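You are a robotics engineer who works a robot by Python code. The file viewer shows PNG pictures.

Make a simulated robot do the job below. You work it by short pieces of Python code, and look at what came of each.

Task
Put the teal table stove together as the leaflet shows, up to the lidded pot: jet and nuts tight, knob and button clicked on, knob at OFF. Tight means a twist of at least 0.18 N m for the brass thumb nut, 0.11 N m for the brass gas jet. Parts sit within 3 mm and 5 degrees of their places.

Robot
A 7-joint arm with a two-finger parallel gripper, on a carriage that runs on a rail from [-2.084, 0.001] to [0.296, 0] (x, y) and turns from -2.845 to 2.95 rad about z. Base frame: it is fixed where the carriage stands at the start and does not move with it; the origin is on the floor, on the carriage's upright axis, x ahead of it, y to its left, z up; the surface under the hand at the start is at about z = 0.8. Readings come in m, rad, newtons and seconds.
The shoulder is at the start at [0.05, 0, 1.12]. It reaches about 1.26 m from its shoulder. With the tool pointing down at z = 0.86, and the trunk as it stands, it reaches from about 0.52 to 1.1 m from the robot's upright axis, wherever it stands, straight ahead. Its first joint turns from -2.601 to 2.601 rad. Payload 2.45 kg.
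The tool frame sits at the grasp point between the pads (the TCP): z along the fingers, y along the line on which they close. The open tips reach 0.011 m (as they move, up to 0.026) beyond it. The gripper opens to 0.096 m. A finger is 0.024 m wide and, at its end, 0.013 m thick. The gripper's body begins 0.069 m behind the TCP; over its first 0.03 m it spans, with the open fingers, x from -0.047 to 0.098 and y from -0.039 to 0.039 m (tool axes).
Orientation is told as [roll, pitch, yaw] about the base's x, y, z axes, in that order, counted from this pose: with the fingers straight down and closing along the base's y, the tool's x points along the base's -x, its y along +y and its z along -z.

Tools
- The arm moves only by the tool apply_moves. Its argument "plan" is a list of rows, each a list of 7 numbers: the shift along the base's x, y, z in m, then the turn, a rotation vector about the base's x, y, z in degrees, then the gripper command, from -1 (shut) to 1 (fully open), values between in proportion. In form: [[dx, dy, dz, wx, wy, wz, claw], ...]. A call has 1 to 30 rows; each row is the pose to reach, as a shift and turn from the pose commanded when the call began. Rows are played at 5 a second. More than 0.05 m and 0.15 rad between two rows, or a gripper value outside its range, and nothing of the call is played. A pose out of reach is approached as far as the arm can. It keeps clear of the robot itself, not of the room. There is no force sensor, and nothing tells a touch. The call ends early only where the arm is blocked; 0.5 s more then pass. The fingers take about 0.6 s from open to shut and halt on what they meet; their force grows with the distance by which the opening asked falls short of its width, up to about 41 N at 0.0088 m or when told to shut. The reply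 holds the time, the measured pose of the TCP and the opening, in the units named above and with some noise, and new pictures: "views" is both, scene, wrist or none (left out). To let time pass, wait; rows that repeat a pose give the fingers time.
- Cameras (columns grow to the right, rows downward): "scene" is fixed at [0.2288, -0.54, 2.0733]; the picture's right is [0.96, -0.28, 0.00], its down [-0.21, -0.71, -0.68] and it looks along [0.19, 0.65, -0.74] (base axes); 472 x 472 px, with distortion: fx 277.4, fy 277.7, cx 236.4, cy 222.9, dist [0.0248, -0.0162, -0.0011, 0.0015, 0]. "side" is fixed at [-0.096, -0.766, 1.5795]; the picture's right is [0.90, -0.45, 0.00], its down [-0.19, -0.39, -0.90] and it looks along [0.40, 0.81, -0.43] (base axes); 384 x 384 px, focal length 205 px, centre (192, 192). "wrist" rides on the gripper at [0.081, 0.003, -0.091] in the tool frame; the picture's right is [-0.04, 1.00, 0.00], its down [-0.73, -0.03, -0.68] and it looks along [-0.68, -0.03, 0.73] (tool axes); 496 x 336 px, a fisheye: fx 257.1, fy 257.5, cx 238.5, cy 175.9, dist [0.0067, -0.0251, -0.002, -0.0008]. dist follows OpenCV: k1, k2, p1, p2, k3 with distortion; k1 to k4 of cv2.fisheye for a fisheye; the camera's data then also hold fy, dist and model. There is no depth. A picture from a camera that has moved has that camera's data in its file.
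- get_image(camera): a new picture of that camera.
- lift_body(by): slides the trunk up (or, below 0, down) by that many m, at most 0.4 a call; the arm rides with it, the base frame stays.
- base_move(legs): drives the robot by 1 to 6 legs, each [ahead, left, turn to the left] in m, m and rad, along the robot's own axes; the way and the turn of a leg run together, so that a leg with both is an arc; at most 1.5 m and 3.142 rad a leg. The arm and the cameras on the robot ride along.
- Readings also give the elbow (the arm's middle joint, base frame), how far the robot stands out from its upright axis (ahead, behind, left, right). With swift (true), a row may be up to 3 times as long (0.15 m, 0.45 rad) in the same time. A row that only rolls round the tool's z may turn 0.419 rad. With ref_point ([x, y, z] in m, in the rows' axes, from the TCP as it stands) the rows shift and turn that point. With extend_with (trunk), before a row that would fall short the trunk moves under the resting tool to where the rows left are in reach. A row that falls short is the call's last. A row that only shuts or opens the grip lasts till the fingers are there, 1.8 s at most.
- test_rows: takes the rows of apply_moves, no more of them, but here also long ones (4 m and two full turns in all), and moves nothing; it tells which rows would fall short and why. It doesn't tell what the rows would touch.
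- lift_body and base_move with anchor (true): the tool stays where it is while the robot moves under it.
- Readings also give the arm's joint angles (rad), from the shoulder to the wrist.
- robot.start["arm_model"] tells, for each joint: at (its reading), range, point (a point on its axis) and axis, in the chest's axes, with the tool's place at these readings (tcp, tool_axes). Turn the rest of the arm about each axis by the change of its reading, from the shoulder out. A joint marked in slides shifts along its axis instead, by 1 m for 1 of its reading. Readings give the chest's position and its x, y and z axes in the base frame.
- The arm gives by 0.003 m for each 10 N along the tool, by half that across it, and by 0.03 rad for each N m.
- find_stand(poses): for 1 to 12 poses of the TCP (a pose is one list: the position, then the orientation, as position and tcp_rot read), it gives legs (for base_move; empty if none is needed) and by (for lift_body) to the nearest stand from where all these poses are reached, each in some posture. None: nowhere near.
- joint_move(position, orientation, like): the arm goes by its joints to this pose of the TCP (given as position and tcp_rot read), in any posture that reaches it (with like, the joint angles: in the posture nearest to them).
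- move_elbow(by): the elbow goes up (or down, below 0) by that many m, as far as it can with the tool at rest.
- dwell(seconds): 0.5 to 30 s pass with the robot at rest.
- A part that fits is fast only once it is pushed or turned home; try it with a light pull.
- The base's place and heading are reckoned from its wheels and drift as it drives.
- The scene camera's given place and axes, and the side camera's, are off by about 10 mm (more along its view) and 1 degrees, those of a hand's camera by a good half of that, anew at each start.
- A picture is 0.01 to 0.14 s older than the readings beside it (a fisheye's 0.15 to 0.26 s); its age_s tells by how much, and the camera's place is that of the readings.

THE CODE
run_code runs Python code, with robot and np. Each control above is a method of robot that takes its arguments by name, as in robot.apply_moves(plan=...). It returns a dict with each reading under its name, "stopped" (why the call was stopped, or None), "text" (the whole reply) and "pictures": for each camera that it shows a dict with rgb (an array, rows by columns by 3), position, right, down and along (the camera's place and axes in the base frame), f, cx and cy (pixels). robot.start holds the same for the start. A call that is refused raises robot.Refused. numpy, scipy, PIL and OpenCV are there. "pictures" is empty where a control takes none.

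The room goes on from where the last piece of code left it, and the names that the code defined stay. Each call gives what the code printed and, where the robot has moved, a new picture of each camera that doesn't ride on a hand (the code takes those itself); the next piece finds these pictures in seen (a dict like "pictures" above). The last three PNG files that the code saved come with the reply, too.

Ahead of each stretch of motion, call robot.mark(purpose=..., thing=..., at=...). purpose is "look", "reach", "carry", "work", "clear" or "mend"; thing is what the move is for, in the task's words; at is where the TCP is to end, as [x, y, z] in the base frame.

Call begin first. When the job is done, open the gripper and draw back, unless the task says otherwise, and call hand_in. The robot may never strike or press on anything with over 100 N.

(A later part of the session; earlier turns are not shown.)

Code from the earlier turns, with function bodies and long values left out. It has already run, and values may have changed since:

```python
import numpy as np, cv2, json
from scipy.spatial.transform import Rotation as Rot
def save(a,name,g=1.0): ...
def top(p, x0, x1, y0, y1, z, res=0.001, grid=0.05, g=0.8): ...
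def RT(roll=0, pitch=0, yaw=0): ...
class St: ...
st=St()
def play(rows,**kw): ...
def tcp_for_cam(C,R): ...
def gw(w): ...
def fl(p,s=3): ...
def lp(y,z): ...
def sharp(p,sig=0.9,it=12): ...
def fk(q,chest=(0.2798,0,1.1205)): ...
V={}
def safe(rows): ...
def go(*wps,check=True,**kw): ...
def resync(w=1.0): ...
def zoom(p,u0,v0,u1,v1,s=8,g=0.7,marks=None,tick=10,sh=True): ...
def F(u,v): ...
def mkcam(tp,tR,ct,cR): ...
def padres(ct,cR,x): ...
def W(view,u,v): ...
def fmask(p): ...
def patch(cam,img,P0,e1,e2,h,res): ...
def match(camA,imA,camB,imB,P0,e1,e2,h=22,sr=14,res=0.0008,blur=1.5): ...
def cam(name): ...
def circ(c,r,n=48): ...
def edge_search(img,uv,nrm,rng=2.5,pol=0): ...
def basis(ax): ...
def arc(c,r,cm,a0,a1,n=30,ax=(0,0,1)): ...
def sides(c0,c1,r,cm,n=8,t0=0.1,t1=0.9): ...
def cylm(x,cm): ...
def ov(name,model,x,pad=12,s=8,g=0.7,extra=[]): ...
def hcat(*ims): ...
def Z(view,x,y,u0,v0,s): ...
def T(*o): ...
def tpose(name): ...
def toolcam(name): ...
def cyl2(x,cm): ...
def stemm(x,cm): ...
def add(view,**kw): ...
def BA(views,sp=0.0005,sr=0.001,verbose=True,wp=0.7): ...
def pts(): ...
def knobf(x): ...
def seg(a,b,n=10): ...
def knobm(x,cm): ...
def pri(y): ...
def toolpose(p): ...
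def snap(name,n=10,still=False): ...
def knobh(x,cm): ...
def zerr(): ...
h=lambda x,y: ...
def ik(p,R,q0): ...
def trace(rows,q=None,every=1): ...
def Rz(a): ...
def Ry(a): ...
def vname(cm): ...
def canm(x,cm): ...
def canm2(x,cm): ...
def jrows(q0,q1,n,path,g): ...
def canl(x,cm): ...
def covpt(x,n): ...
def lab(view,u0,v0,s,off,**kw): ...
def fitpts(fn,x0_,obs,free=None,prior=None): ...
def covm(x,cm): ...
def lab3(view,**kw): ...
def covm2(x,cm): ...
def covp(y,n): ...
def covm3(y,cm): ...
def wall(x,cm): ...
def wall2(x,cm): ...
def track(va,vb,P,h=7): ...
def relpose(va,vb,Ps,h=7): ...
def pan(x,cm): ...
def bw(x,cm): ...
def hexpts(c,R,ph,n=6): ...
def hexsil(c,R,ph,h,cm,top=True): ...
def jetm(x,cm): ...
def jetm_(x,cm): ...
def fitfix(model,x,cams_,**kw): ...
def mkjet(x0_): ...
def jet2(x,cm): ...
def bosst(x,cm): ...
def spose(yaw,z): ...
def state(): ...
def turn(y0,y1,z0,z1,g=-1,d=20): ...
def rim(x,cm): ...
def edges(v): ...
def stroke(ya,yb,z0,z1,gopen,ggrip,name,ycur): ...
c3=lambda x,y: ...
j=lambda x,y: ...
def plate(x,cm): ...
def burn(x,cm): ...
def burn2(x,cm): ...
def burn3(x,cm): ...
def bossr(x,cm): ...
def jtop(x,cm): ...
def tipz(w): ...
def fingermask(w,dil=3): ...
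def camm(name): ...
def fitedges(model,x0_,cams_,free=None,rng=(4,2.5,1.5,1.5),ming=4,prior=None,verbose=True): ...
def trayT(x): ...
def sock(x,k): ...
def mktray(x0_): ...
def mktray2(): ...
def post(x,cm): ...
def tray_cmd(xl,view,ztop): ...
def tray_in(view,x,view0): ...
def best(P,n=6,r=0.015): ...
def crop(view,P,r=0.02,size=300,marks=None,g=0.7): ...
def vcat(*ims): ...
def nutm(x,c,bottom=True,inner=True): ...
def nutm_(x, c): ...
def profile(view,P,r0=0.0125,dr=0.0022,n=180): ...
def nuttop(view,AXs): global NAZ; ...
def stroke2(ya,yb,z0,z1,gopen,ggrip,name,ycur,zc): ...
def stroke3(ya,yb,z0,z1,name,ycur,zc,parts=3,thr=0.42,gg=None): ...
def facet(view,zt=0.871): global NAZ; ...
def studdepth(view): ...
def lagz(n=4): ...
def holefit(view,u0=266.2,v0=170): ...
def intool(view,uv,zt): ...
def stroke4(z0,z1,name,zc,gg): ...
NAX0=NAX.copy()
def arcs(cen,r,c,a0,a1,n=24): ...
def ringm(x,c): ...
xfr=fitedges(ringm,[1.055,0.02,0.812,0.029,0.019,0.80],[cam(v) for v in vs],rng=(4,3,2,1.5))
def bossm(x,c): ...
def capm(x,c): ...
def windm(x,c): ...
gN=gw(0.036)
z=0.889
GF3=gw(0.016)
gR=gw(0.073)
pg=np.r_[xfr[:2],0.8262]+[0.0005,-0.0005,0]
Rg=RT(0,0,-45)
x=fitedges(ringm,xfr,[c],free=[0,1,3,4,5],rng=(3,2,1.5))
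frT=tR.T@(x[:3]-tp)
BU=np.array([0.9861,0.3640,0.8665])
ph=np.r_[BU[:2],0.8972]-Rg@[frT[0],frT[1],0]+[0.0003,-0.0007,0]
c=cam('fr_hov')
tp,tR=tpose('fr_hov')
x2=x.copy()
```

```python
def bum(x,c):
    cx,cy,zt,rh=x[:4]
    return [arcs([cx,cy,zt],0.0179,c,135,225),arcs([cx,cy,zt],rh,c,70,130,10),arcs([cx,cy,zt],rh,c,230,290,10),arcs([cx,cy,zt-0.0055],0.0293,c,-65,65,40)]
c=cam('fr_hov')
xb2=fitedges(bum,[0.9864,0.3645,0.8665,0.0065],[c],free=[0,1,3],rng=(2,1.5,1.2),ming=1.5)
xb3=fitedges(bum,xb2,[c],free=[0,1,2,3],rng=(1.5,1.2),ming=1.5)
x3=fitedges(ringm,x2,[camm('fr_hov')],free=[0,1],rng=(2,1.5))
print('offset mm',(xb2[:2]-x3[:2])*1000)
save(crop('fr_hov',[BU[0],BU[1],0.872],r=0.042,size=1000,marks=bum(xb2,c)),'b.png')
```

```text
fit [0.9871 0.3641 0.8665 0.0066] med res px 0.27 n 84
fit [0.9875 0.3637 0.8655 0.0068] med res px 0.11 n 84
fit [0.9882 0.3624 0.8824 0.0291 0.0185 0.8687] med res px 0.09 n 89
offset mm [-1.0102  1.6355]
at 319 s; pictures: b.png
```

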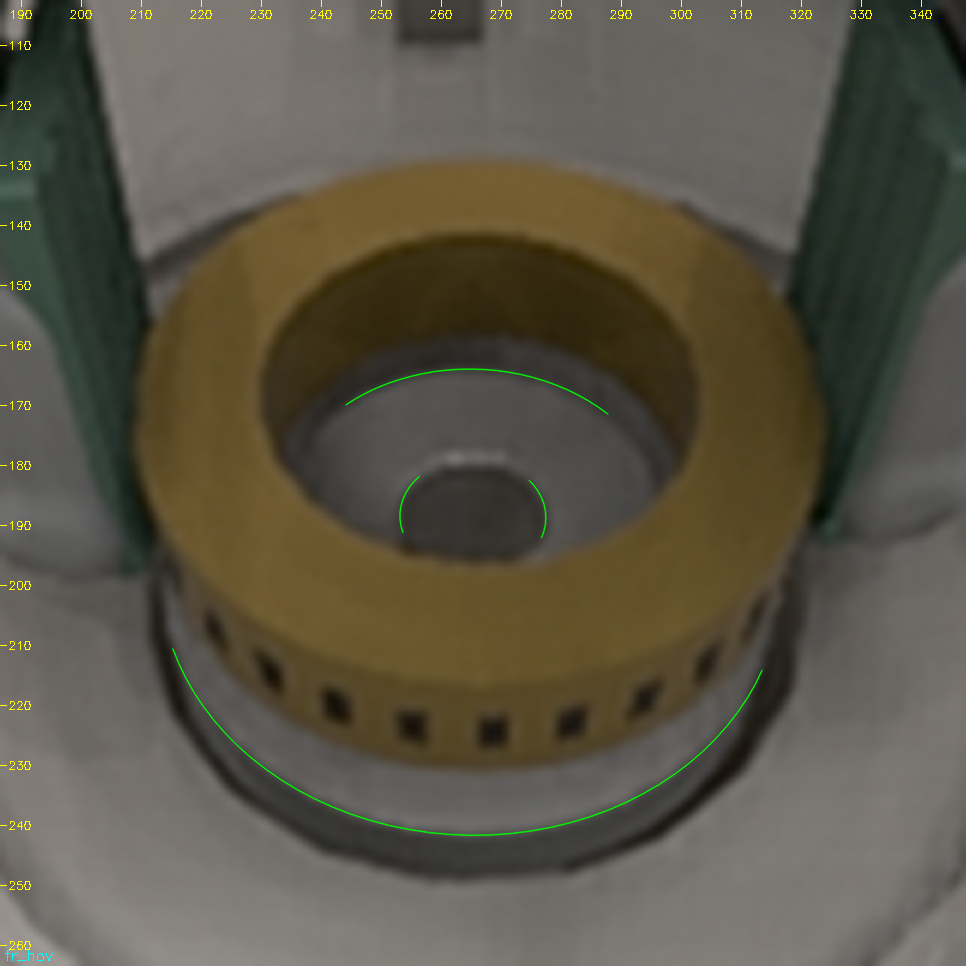

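```python
p1=st.p+[-0.0005,0.0018,0]
go((p1+[0,0,-0.0008],None,-1,0.004),(p1+[0,0,-0.0062],None,-1,0.002)); snap('fr_in',still=True); pm,e=state()
c=cam('fr_in'); tp,tR=tpose('fr_in'); x2=x.copy(); x2[:3]=tp+tR@frT; x2[5]=x2[2]-(x[2]-x[5])
xb2=fitedges(lambda x,c:bum(x,c)[1:3],[0.987,0.364,0.866,0.0066],[c],free=[0,1],rng=(3,2,1.5,1.2),ming=1.5); print('offset mm',(xb2[:2]-x2[:2])*1000,x2)
save(hcat(zoom(cam('fr_hov'),200,120,335,260,5),zoom(c,200,120,335,260,5)),'a.png')
```

```text
t 319.8 cmd [0.9861 0.3652 0.891 ] err mm [-0.4 -0.2  2.8] deg [-0.24 -0.08  0.19] grip 0.0571 q [-0.468, 1.559, 0.175, 0.175, -0.005, -1.559, 1.253] 
fr_in tool [0.9863 0.3654 0.8937] [ -0.28  -0.29 -44.89] - cmd mm [0.3 0.2 2.7] [-0.4  -0.01  0.1 ]
   z 0.8944  dxyz [ 0.7 -0.5  3.4] lag deg [-0.43  0.    0.1 ] q7 1.253
fit [0.9873 0.3635 0.866  0.0066] med res px 0.25 n 20
offset mm [ 1.1014 -1.7139] [0.9862 0.3652 0.8798 0.0291 0.0185 0.866 ]
at 320 s; pictures: scene, side, a.png
```

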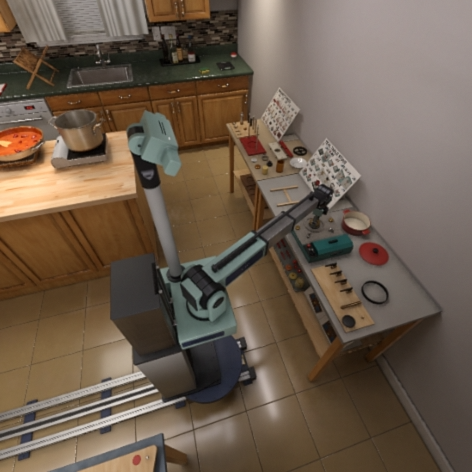

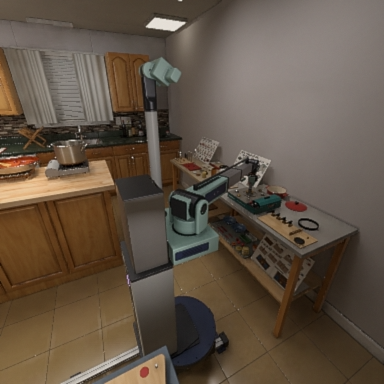

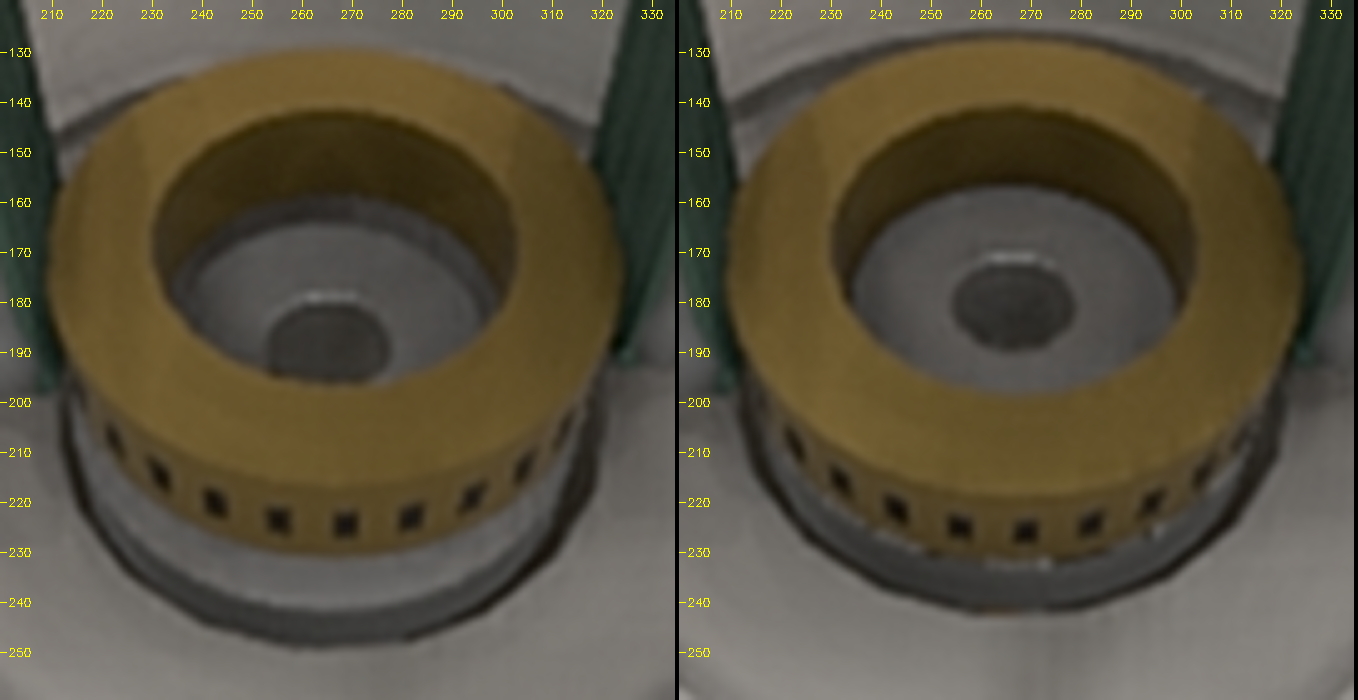

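```python
p2=st.p+[0.0012,-0.0019,0]
go((st.p+[0.0003,-0.0005,0.002],None,-1,0.004),(p2+[0,0,0.002],None,-1,0.001),(p2+[0,0,-0.0005],None,-1,0.0013)); snap('fr_in2',still=True); pm,e=state()
c=cam('fr_in2'); tp,tR=tpose('fr_in2'); x2=x.copy(); x2[:3]=tp+tR@frT; x2[5]=x2[2]-(x[2]-x[5])
xb2=fitedges(lambda x,c:bum(x,c)[1:3],[0.987,0.364,0.866,0.0066],[c],free=[0,1],rng=(3,2,1.5,1.2),ming=1.5); print('offset mm',(xb2[:2]-x2[:2])*1000,x2)
save(hcat(zoom(cam('fr_in'),200,120,335,260,5),zoom(c,200,120,335,260,5)),'a.png')
```

```text
t 321.5 cmd [0.9873 0.3633 0.8905] err mm [-0.6  0.   2.8] deg [-0.36  0.12  0.14] grip 0.0566 q [-0.466, 1.559, 0.175, 0.175, -0.005, -1.562, 1.25] 
fr_in2 tool [0.9874 0.3636 0.8935] [ -0.3   -0.17 -44.89] - cmd mm [0.1 0.4 3. ] [-0.33  0.09  0.11]
   z 0.8938  dxyz [ 0.5 -0.3  3.3] lag deg [-0.34  0.05  0.06] q7 1.251
fit [0.9876 0.3617 0.866  0.0066] med res px 0.17 n 20
offset mm [ 0.4019 -1.7807] [0.9872 0.3635 0.8795 0.0291 0.0185 0.8658]
at 322 s; pictures: scene, side, a.png
```

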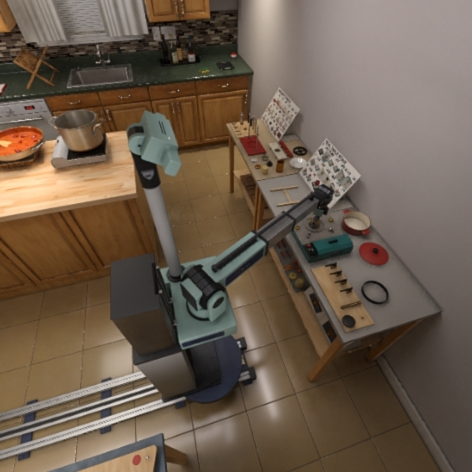

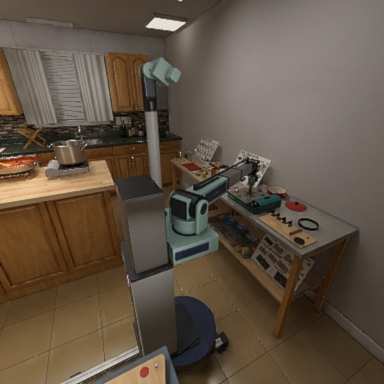

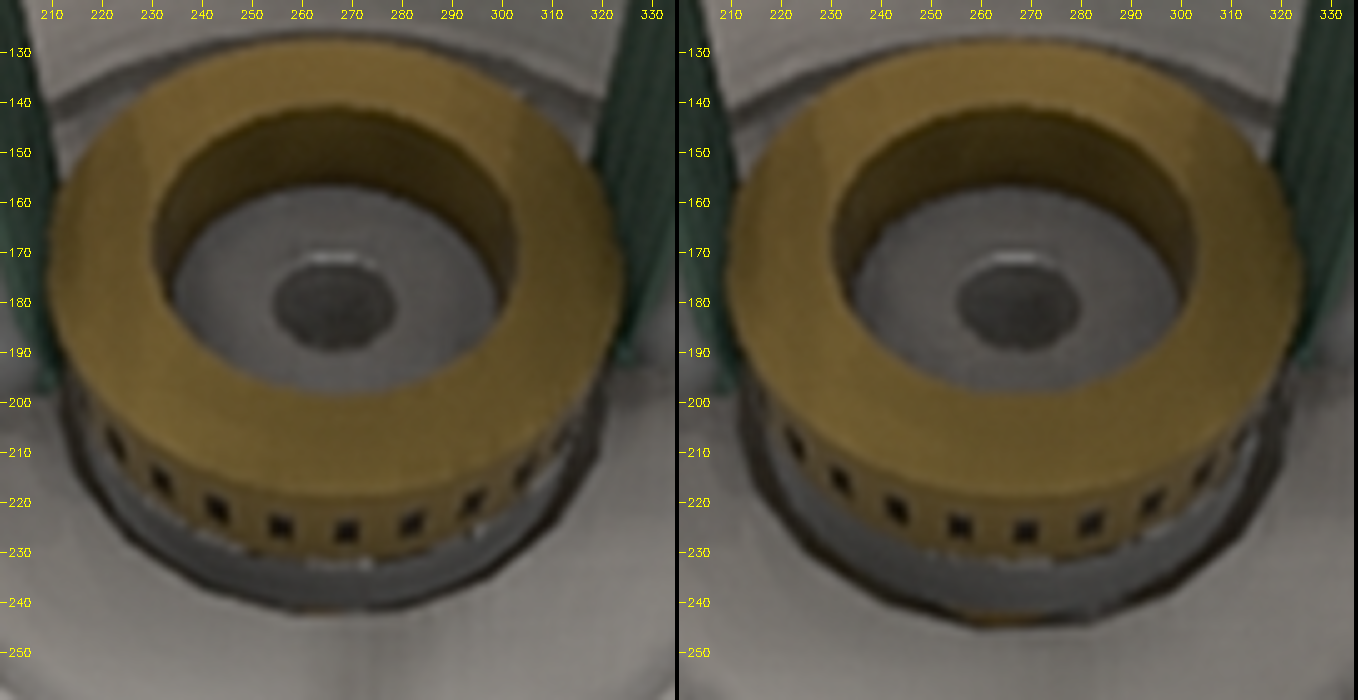

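```python
robot.mark(purpose='mend',thing='flame ring',at=[0.9868,0.364,0.887])
go((st.p+[-0.0002,0.0004,0.0062],None,-1,0.003)); snap('fr_up',still=True); pm,e=state()
c=cam('fr_up'); tp,tR=tpose('fr_up'); x2=x.copy(); x2[:3]=tp+tR@frT; x2[5]=x2[2]-(x[2]-x[5])
def ringt(x,c):
    R=Rot.from_rotvec([x[6],x[7],0]).as_matrix(); o=np.array(x[:3])
    return [o+(L-o)@R.T for L in ringm(x,c)+[arcs([x[0],x[1],x[5]],x[3],c,-60,60)]]
def ringfit(view):
    c=camm(view); tp,tR=tpose(view); x2=x.copy(); x2[:3]=tp+tR@frT; x2[5]=x2[2]-(x[2]-x[5])
    y=fitedges(ringt,np.r_[x2,0,0],[c],free=[0,1,6,7],rng=(3,2,1.5)); R=Rot.from_rotvec([y[6],y[7],0]).as_matrix()
    b=y[:3]+R@[0,0,y[5]-y[2]]; print('ring bottom',b,'tilt deg',np.degrees(y[6:8])); return y,b
y,b=ringfit('fr_up')
xb2=fitedges(bum,[0.987,0.364,0.866,0.0067],[c],free=[0,1],rng=(3,2,1.5,1.2),ming=1.5); print('offset mm',(xb2[:2]-b[:2])*1000)
xb3=fitedges(bum,xb2,[c],free=[0,1,2],rng=(1.5,1.2),ming=1.5); print('offset mm',(xb3[:2]-b[:2])*1000)
save(hcat(zoom(cam('fr_hov'),200,120,335,260,5),zoom(c,200,120,335,260,5,marks=bum(xb2,c)+ringt(y,c))),'a.png')
```

```text
t 323.1 cmd [0.9871 0.3637 0.8967] err mm [ 0.3 -0.5  0.7] deg [-0.16 -0.    0.25] grip 0.0566 q [-0.466, 1.564, 0.175, 0.175, -0.003, -1.564, 1.25] 
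fr_up tool [0.9879 0.3639 0.8975] [ -0.06  -0.13 -44.81] - cmd mm [0.8 0.2 0.8] [-0.13 -0.05  0.19]
   z 0.8980  dxyz [ 1.4 -0.3  1.3] lag deg [-0.16 -0.06  0.14] q7 1.25
fit [ 0.9875  0.3639  0.8835  0.0291  0.0185  0.8698 -0.0271 -0.0378] med res px 0.10 n 121
ring bottom [0.988  0.3635 0.8698] tilt deg [-1.55   -2.1678]
fit [0.9873 0.3642 0.866  0.0067] med res px 0.13 n 84
offset mm [-0.7215  0.6746]
fit [0.9872 0.3643 0.8663 0.0067] med res px 0.13 n 84
offset mm [-0.8216  0.7756]
at 324 s; pictures: scene, side, a.png
```

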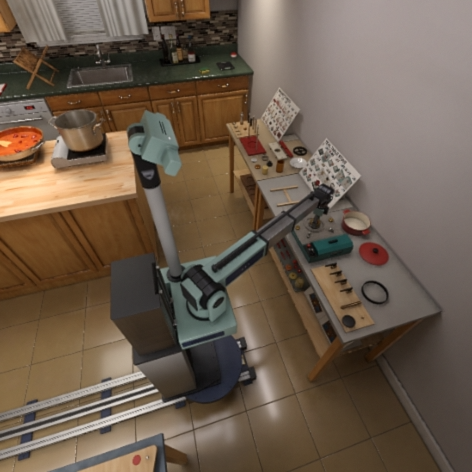

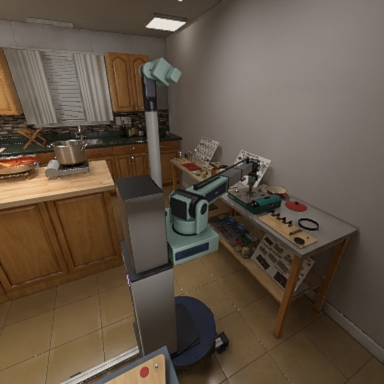

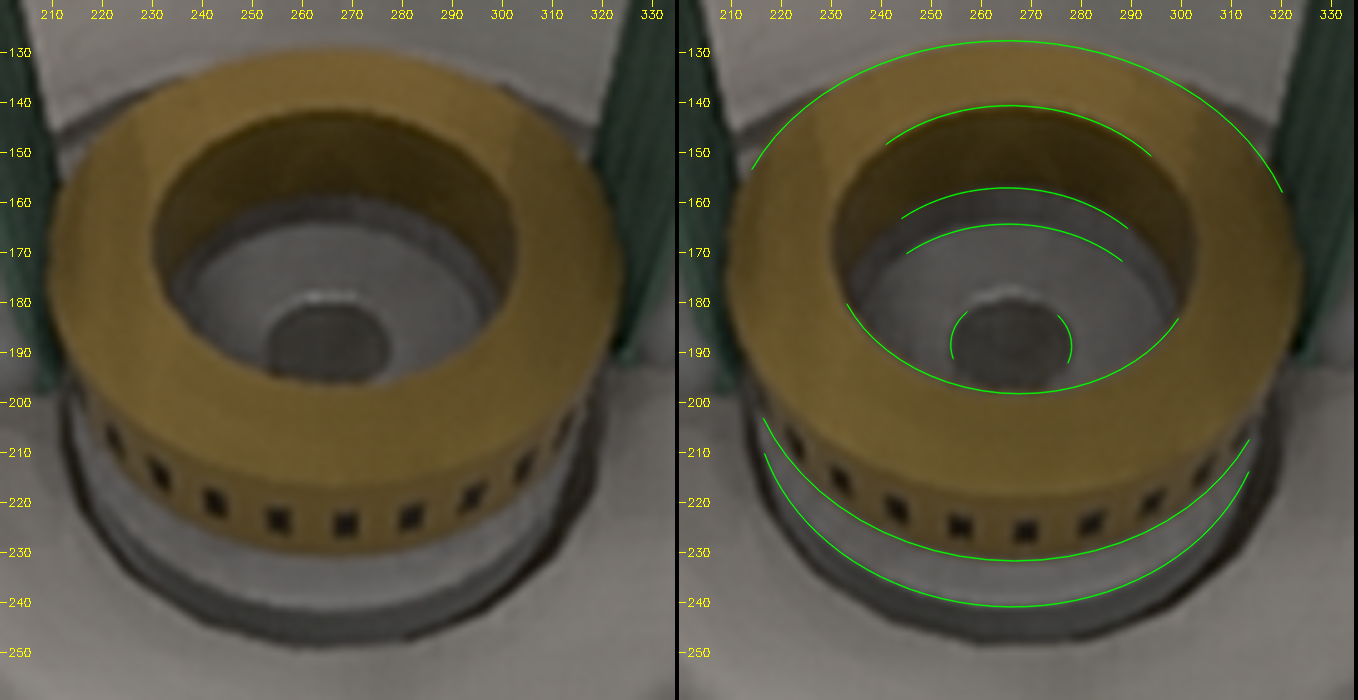

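```python
p1=np.array([0.9869,0.3644,st.p[2]])
go((p1+[0,0,-0.001],None,-1,0.004),(p1+[0,0,-0.0055],None,-1,0.0015)); snap('fr_in3',still=True); pm,e=state()
c=cam('fr_in3'); y,b=ringfit('fr_in3')
xb2=fitedges(lambda x,c:bum(x,c)[1:3],[0.987,0.364,0.8663,0.0067],[c],free=[0,1],rng=(3,2,1.5,1.2),ming=1.5); print('offset mm',(xb2[:2]-b[:2])*1000)
save(hcat(zoom(cam('fr_in'),200,120,335,260,5),zoom(c,200,120,335,260,5)),'a.png')
```

```text
t 324.6 cmd [0.9869 0.3644 0.8912] err mm [-2.3  1.   2.5] deg [-0.24  0.08  0.25] grip 0.0566 q [-0.466, 1.559, 0.175, 0.175, -0.002, -1.562, 1.251] 
fr_in3 tool [0.9866 0.3643 0.8935] [ -0.22  -0.11 -44.85] - cmd mm [-0.3 -0.1  2.3] [-0.23  0.07  0.15]
   z 0.8940  dxyz [-0.  -0.3  2.8] lag deg [-0.23  0.07  0.1 ] q7 1.251
fit [ 0.9865  0.3641  0.8796  0.0291  0.0185  0.8658 -0.0014  0.0057] med res px 0.10 n 120
ring bottom [0.9864 0.3641 0.8658] tilt deg [-0.0775  0.3238]
fit [0.985  0.3641 0.8663 0.0067] med res px 0.12 n 20
offset mm [-1.3385 -0.0231]
at 325 s; pictures: scene, side, a.png
```

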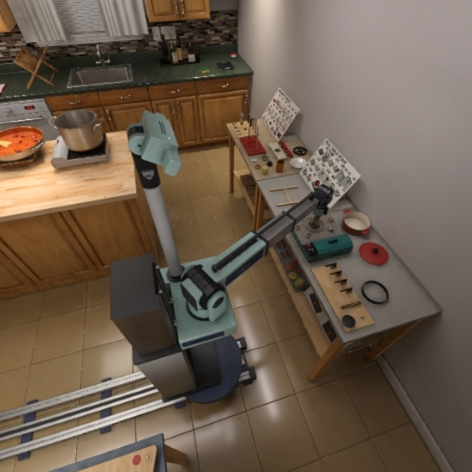

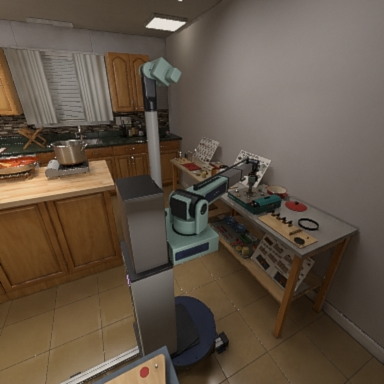

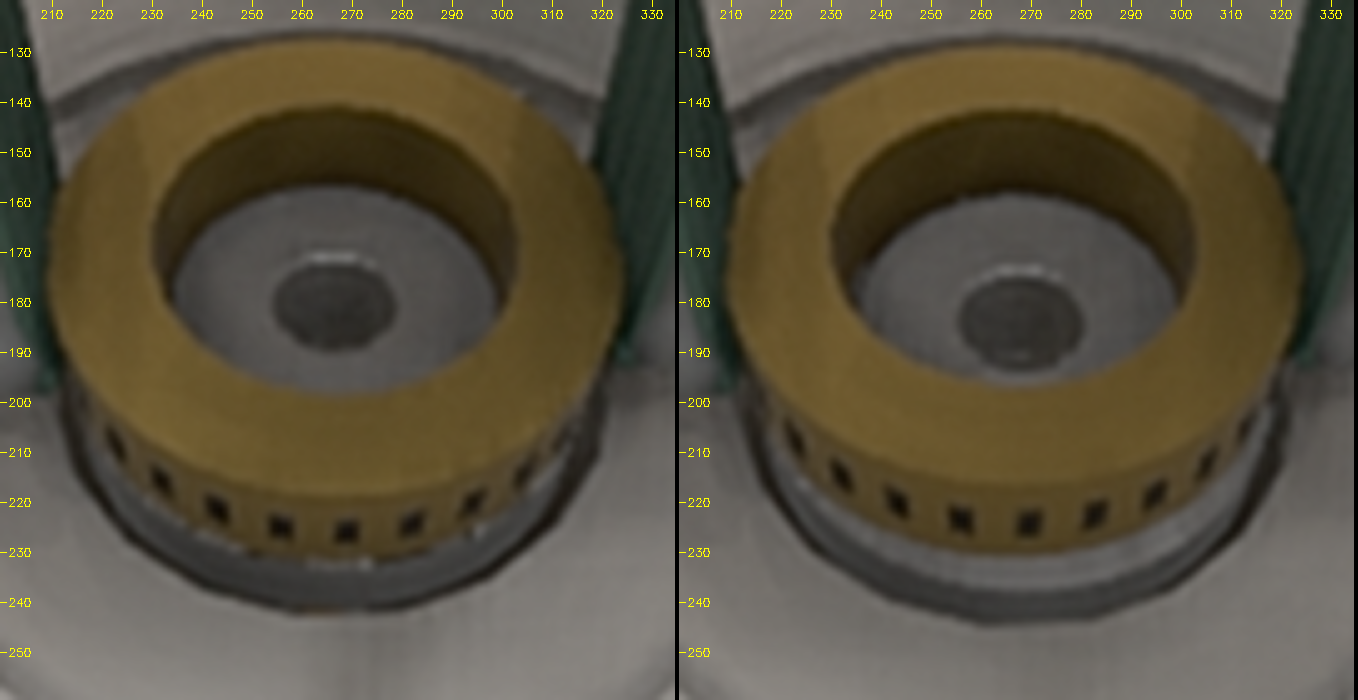

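```python
p0=st.p.copy()
go((p0+[-0.0006,0,0.0009],None,-1,0.004),(p0+[-0.0026,0,0.0009],None,-1,0.0007)); snap('fr_in4',still=True); pm,e=state()
c=cam('fr_in4'); y,b=ringfit('fr_in4')
xb2=fitedges(lambda x,c:bum(x,c)[1:3],[0.985,0.364,0.8663,0.0067],[c],free=[0,1],rng=(3,2,1.5,1.2),ming=1.5); print('offset mm',(xb2[:2]-b[:2])*1000)
save(hcat(zoom(cam('fr_in3'),200,120,335,260,5),zoom(c,200,120,335,260,5)),'a.png')
```

```text
t 326.2 cmd [0.9843 0.3644 0.8921] err mm [ 0.4 -0.3  0.3] deg [-0.2  -0.04  0.25] grip 0.0566 q [-0.468, 1.557, 0.173, 0.173, -0.003, -1.557, 1.253] 
fr_in4 tool [0.9841 0.3644 0.8925] [ -0.06  -0.18 -44.81] - cmd mm [-0.2  0.   0.4] [-0.17 -0.08  0.19]
   z 0.8926  dxyz [ 0.2 -0.5  0.5] lag deg [-0.17 -0.07  0.14] q7 1.253
fit [ 0.984   0.3642  0.8786  0.0291  0.0185  0.8648 -0.0063 -0.0056] med res px 0.21 n 121
ring bottom [0.9841 0.3641 0.8648] tilt deg [-0.3609 -0.3193]
fit [0.9849 0.3633 0.8663 0.0067] med res px 0.13 n 20
offset mm [ 0.7657 -0.8083]
at 327 s; pictures: scene, side, a.png
```

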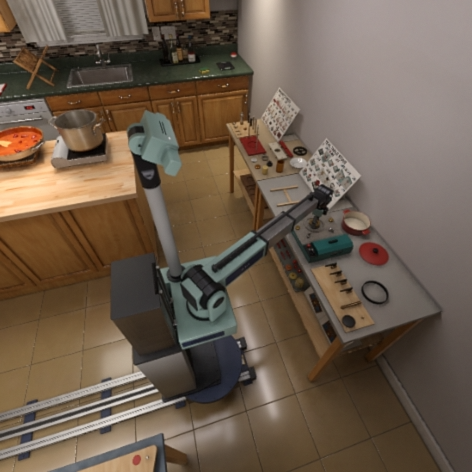

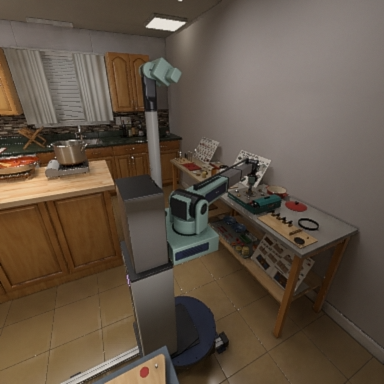

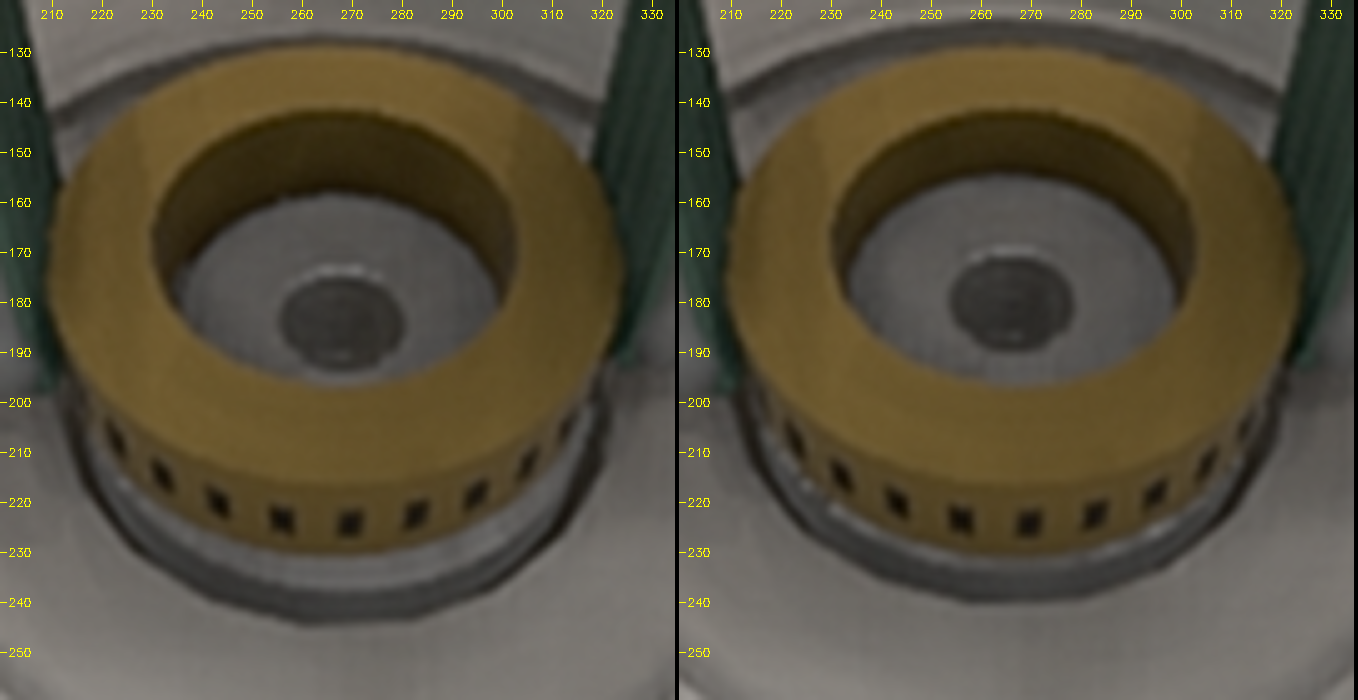

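```python
p0=st.p.copy(); pf=np.array([0.9866,0.3642,0.8874])
robot.mark(purpose='carry',thing='flame ring',at=list(map(float,pf)))
go((p0+[0.0005,-0.0001,-0.002],None,-1,0.0012),(pf,None,-1,0.0012)); snap('fr_seat',still=True); pm,e=state()
c=cam('fr_seat'); y,b=ringfit('fr_seat')
xb2=fitedges(lambda x,c:bum(x,c)[1:3],[0.9865,0.364,0.8663,0.0067],[c],free=[0,1],rng=(3,2,1.5,1.2),ming=1.5); print('offset mm',(xb2[:2]-b[:2])*1000)
save(hcat(zoom(cam('fr_in4'),200,120,335,260,5),zoom(c,200,120,335,260,5)),'a.png')
```

```text
t 328.0 cmd [0.9866 0.3642 0.8874] err mm [-0.3  0.1  0.2] deg [-0.16 -0.    0.25] grip 0.0566 q [-0.468, 1.552, 0.175, 0.175, -0.003, -1.552, 1.251] 
fr_seat tool [0.9877 0.3649 0.8881] [ -0.07  -0.1  -44.83] - cmd mm [1.1 0.7 0.7] [-0.12 -0.03  0.17]
   z 0.8882  dxyz [ 1.4 -0.3  0.8] lag deg [-0.12 -0.04  0.14] q7 1.25
fit [ 0.9875  0.3648  0.8741  0.0291  0.0185  0.8604 -0.0033 -0.0036] med res px 0.12 n 98
ring bottom [0.9876 0.3648 0.8604] tilt deg [-0.1873 -0.2069]
fit [0.9876 0.3646 0.8663 0.0067] med res px 0.09 n 20
offset mm [ 0.0451 -0.1532]
at 329 s; pictures: scene, side, a.png
```

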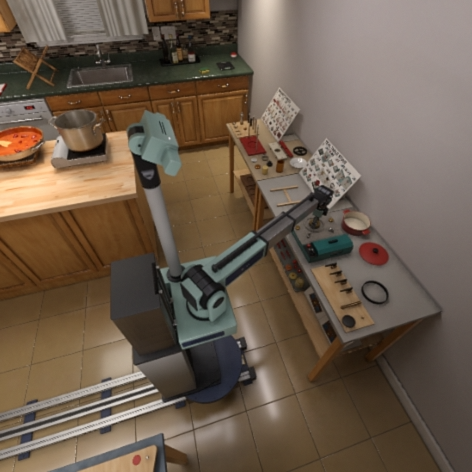

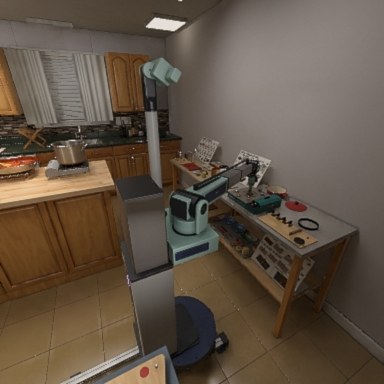

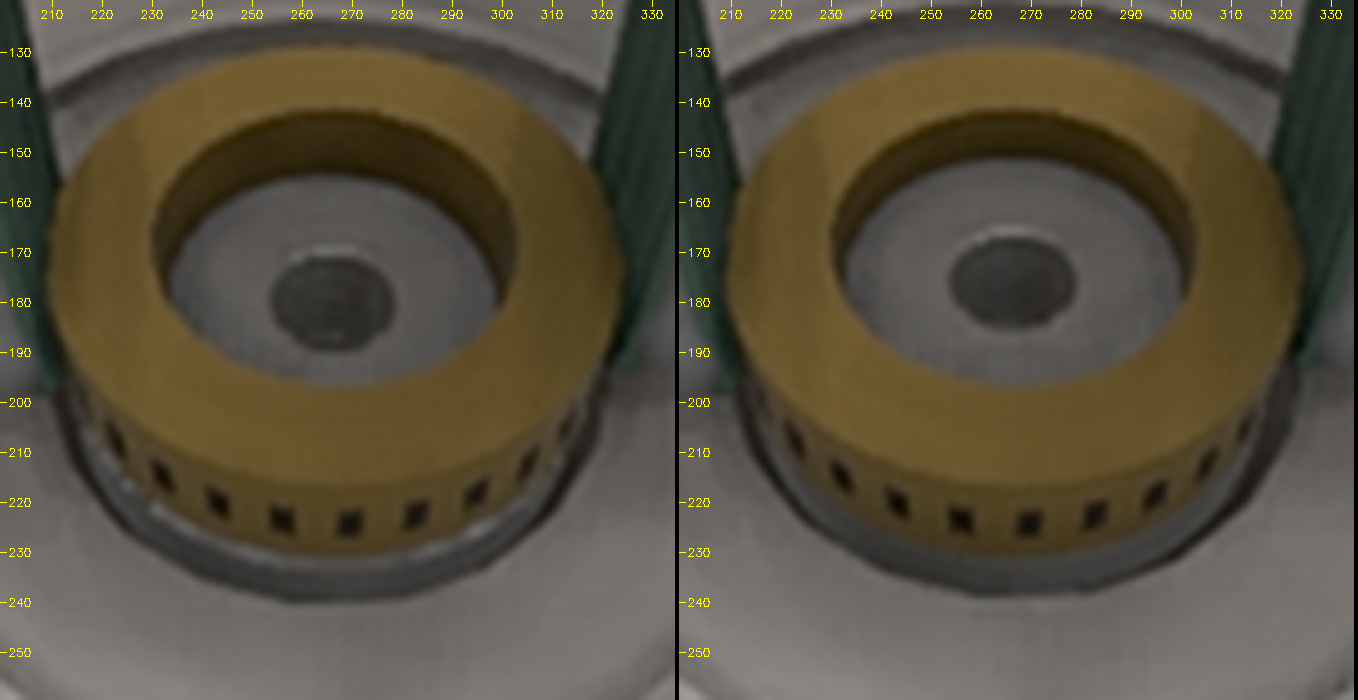

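```python
def capm(x,c):
    cx,cy,zt,r,zb=x[:5]
    return [arcs([cx,cy,zt],r,c,110,250,30),arcs([cx,cy,zb],r,c,-70,70,30)]
vs=['sh_pre','C','btn_grip','tr_hov']
xcap=fitedges(capm,[0.8858,-0.1894,0.817,0.0295,0.8115],[cam(v) for v in vs],rng=(2,1.5,1.5),ming=2)
ims=[crop(v,[0.887,-0.19,0.812],r=0.042,size=480,marks=capm(xcap,cam(v))+[arcs(xcap[:3],xcap[3],cam(v),-70,70)],g=0.5) for v in vs]
save(vcat(hcat(*ims[:2]),hcat(*ims[2:])),'a.png')
save(hcat(top(cam('C'),0.82,1.03,-0.26,-0.05,0.806,0.0004),top(cam('sh_pre'),0.82,1.03,-0.26,-0.05,0.806,0.0004)),'b.png')
```

```text
fit [ 0.8857 -0.1897  0.8204  0.029   0.8135] med res px 0.20 n 240
at 329 s; pictures: a.png, b.png
```

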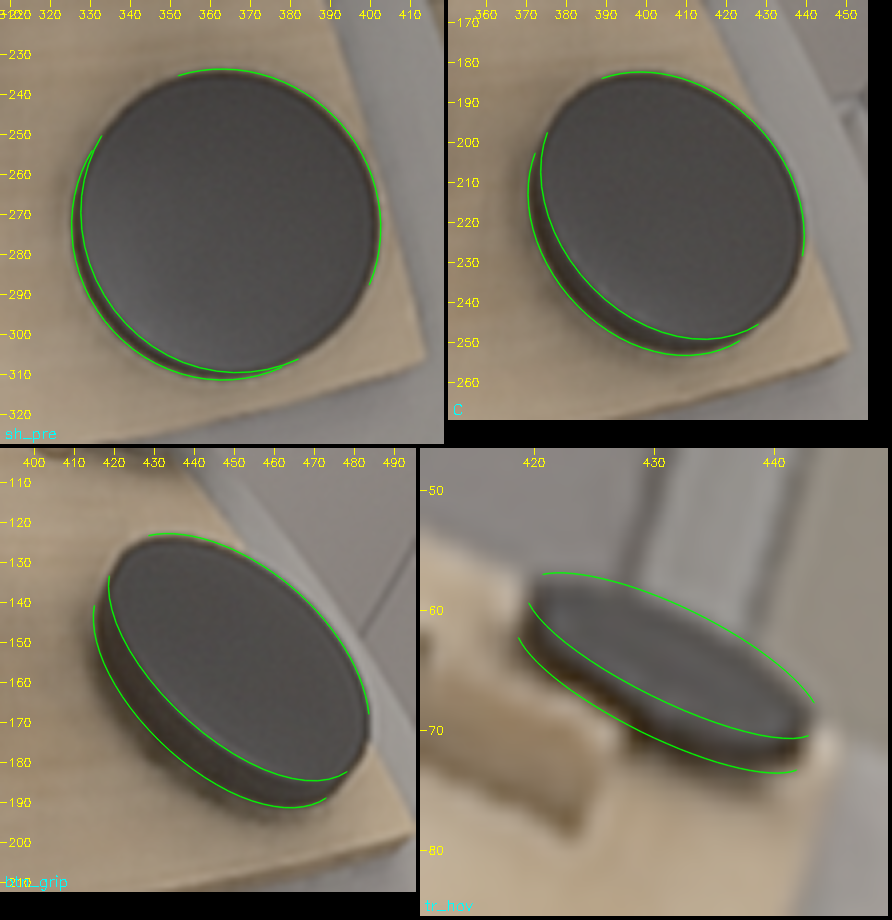

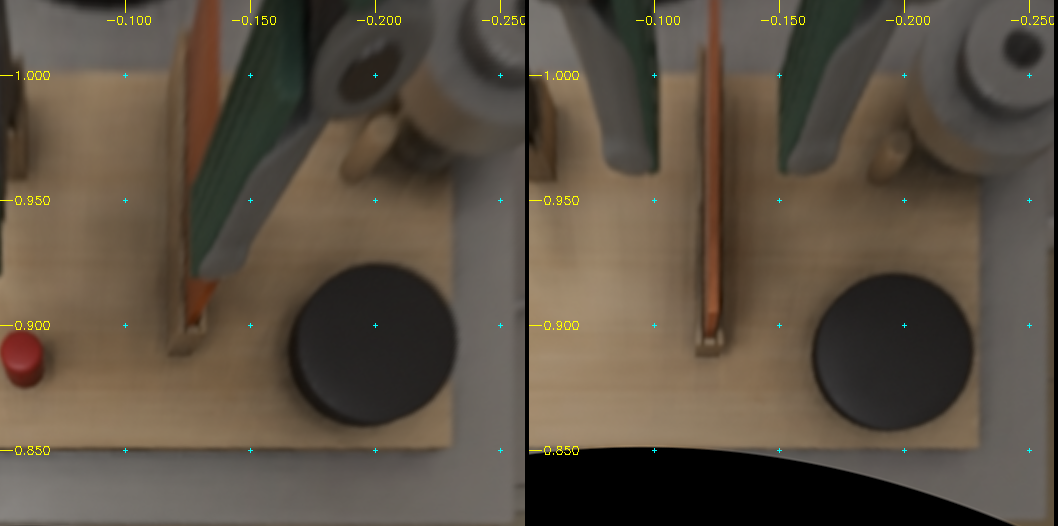

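```python
robot.mark(purpose='clear',thing='flame ring',at=[0.9866,0.3642,0.92])
gR=gw(0.071)
go((None,None,gR))
go((st.p+[0,0,0.03],Rg,gR,0.02)); snap('fr_done')
pg=np.array([0.8857,-0.1902,0.8372])
robot.mark(purpose='reach',thing='burner cap',at=list(map(float,pg)))
go(([0.977,0.31,0.935],Rg,gR),([0.945,0.135,0.935],Rg,gR),([0.897,-0.13,0.91],Rg,gR),([0.887,-0.185,0.885],Rg,gR),([pg[0],pg[1],0.862],Rg,gR,0.025),(pg,Rg,gR,0.009))
snap('cap_pre',still=True); state()
c=camm('cap_pre'); xc=fitedges(capm,xcap,[c],free=[0,1,4],rng=(3,2,1.5),ming=2); tp,tR=tpose('cap_pre'); print('in tool',tR.T@(xc[:3]-tp))
save(fl(sharp(V['fr_done'])),'a.png',0.7)
save(fl(sharp(V['cap_pre'])),'b.png',0.6)
```

```text
t 329.3 cmd [0.9866 0.3642 0.8874] err mm [-1.3  1.2 -0.2] deg [-0.16 -0.    0.25] grip 0.0712 q [-0.466, 1.55, 0.175, 0.175, -0.002, -1.552, 1.25] 
t 330.2 cmd [0.9866 0.3642 0.9174] err mm [-1.4  0.6  0. ] deg [-0.12 -0.04  0.25] grip 0.0712 q [-0.468, 1.588, 0.175, 0.175, -0.002, -1.588, 1.251] 
fr_done tool [0.9863 0.3656 0.9173] [ -0.03  -0.11 -44.79] - cmd mm [-0.3  1.4 -0.1] [-0.1  -0.05  0.21]
t 334.7 cmd [ 0.8857 -0.1902  0.8372] err mm [-1.5  1.8 -0.2] deg [-0.16 -0.    0.25] grip 0.0712 q [0.297, 1.47, 0.096, 0.096, -0.002, -1.468, 0.487] 
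cap_pre tool [ 0.8852 -0.1888  0.8374] [ -0.06  -0.15 -44.82] - cmd mm [-0.5  1.4  0.2] [-0.15 -0.07  0.18]
   z 0.8377  dxyz [-0.5  0.8  0.5] lag deg [-0.15 -0.05  0.14] q7 0.487
fit [ 0.8849 -0.1895  0.8204  0.029   0.8142] med res px 0.08 n 60
in tool [-0.0002 -0.0006  0.017 ]
at 335 s; pictures: scene, side, a.png, b.png
```

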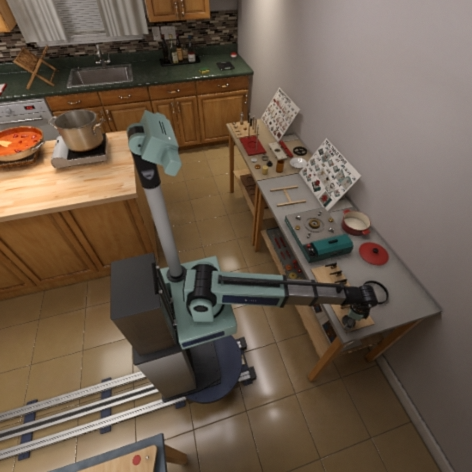

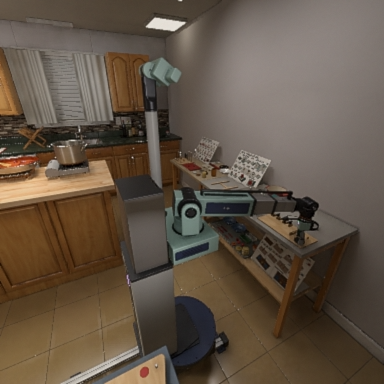

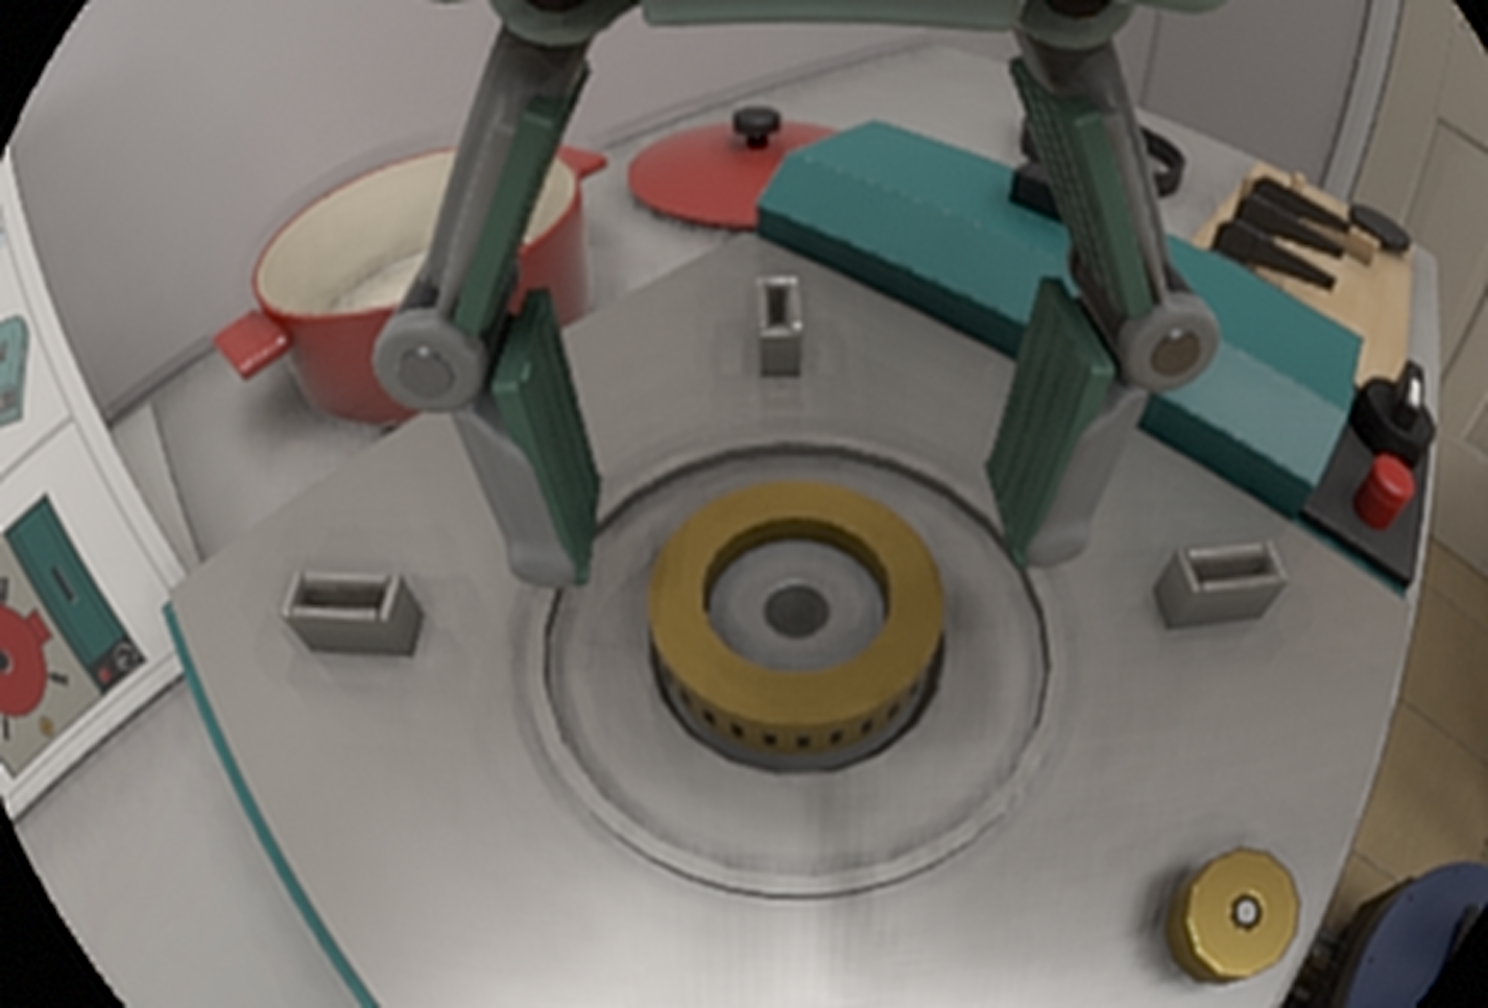

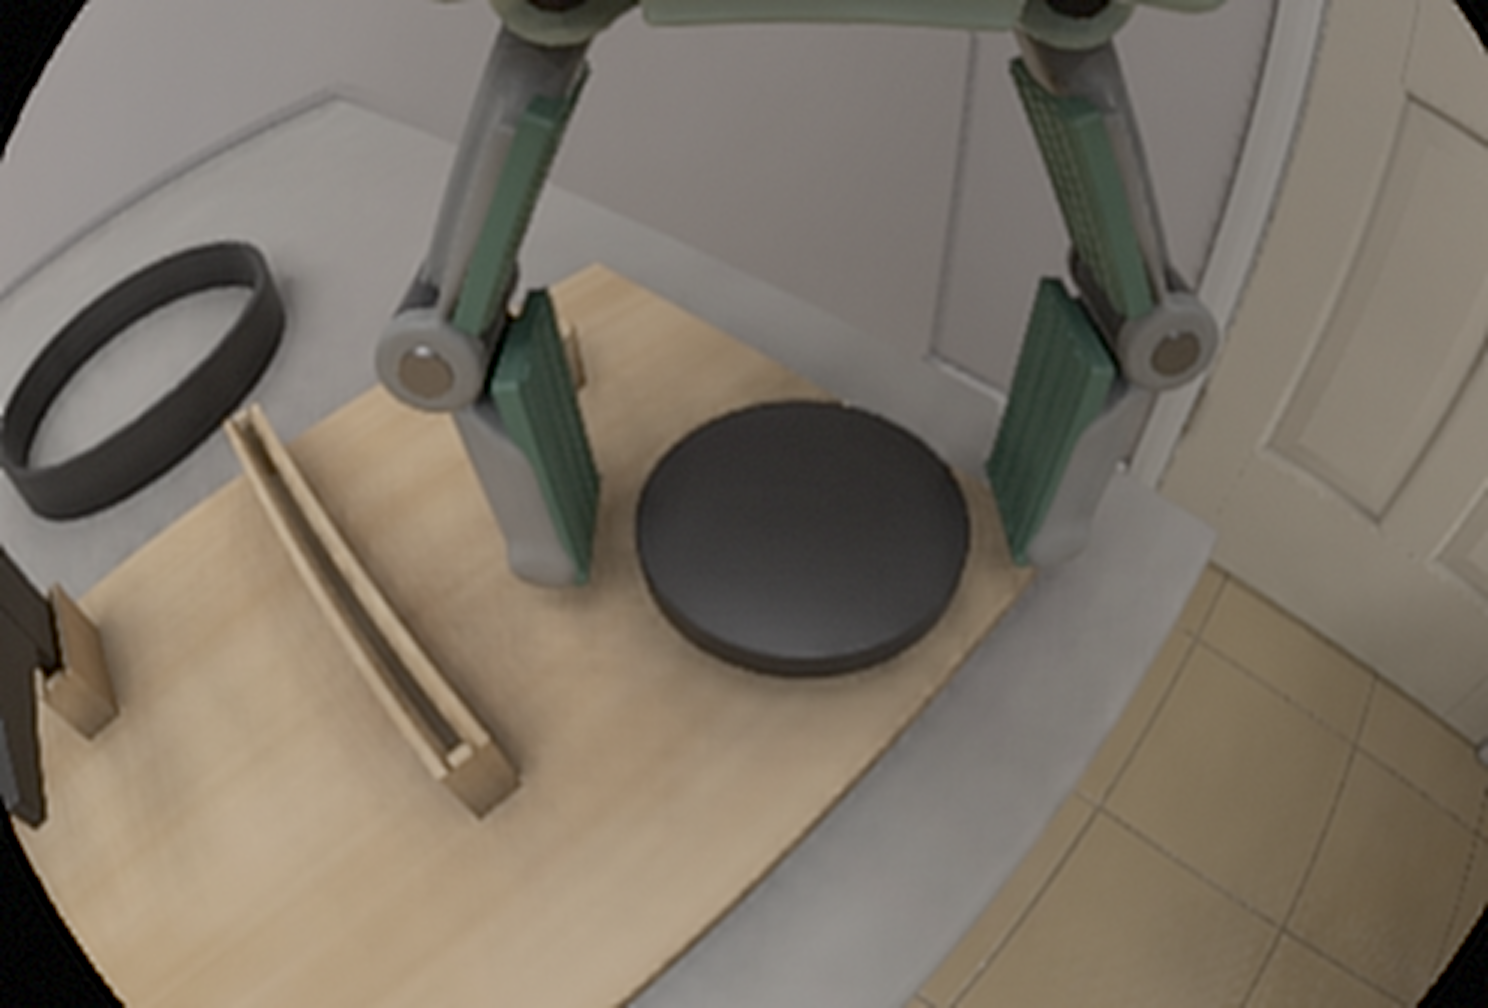

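```python
go((None,None,-1)); snap('cap_grip')
def capm2(x,c):
    cx,cy,zt,r,zb=x[:5]
    return [arcs([cx,cy,zt],r,c,100,260,40),arcs([cx,cy,zb],r,c,-70,70,30)]
c=camm('cap_grip'); xc=fitedges(capm2,xcap,[c],free=[0,1,4],rng=(3,2,1.5),ming=2); tp,tR=tpose('cap_grip'); capT=tR.T@(xc[:3]-tp); print('in tool',capT,st.r['grip_width'])
xc_=fitedges(capm2,xc,[c],free=[0,1,2,4],rng=(1.5,1.2),ming=2); print('in tool (r fixed)',tR.T@(xc_[:3]-tp))
ph=np.array([0.9866,0.3642,0.9085])-Rg@[capT[0],capT[1],0]
robot.mark(purpose='carry',thing='burner cap',at=[float(ph[0]),float(ph[1]),0.897])
go((st.p+[0,0.002,0.03],Rg,-1,0.02),([0.893,-0.15,0.905],Rg,-1),([0.935,0.11,0.942],Rg,-1),([0.978,0.32,0.942],Rg,-1),([ph[0],ph[1],0.93],Rg,-1),(ph,Rg,-1,0.008))
snap('cap_hov',still=True); state()
save(fl(sharp(V['cap_hov'])),'a.png',0.6)
c=cam('cap_hov'); tp,tR=tpose('cap_hov'); x2=xc.copy(); x2[:3]=tp+tR@capT; x2[4]=x2[2]-(xc[2]-xc[4])
save(crop('cap_hov',[BU[0],BU[1],0.878],r=0.042,size=1000,marks=capm2(x2,c)+[arcs([0.9872,0.3642,0.874],0.029,c,-90,90),arcs([0.9872,0.3642,0.8605],0.029,c,-70,70)],g=0.55),'b.png'); print(x2)
```

```text
t 336.3 cmd [ 0.8857 -0.1902  0.8372] err mm [-1.5  2.  -0.2] deg [-0.16 -0.    0.25] grip 0.0579 q [0.297, 1.47, 0.096, 0.096, -0.002, -1.47, 0.487] 
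cap_grip tool [ 0.885  -0.1887  0.8374] [ -0.08  -0.12 -44.82] - cmd mm [-0.7  1.5  0.2] [-0.14 -0.03  0.18]
fit [ 0.8853 -0.1891  0.8204  0.029   0.814 ] med res px 0.12 n 60
in tool [-0.0004 -0.      0.017 ] 0.0579
fit [ 0.8853 -0.1891  0.8204  0.029   0.814 ] med res px 0.12 n 60
in tool (r fixed) [-0.0004 -0.      0.017 ]
t 341.3 cmd [0.9863 0.3645 0.9085] err mm [-0.9  1.6 -0.2] deg [-0.16 -0.    0.25] grip 0.0579 q [-0.468, 1.578, 0.175, 0.175, -0.002, -1.578, 1.251] 
cap_hov tool [0.9868 0.366  0.9083] [ -0.07  -0.1  -44.81] - cmd mm [ 0.5  1.4 -0.2] [-0.12 -0.02  0.19]
   z 0.9080  dxyz [ 0.6  1.  -0.5] lag deg [-0.16  0.03  0.17] q7 1.251
[0.9871 0.3656 0.8912 0.029  0.8848]
at 342 s; pictures: scene, side, a.png, b.png
```

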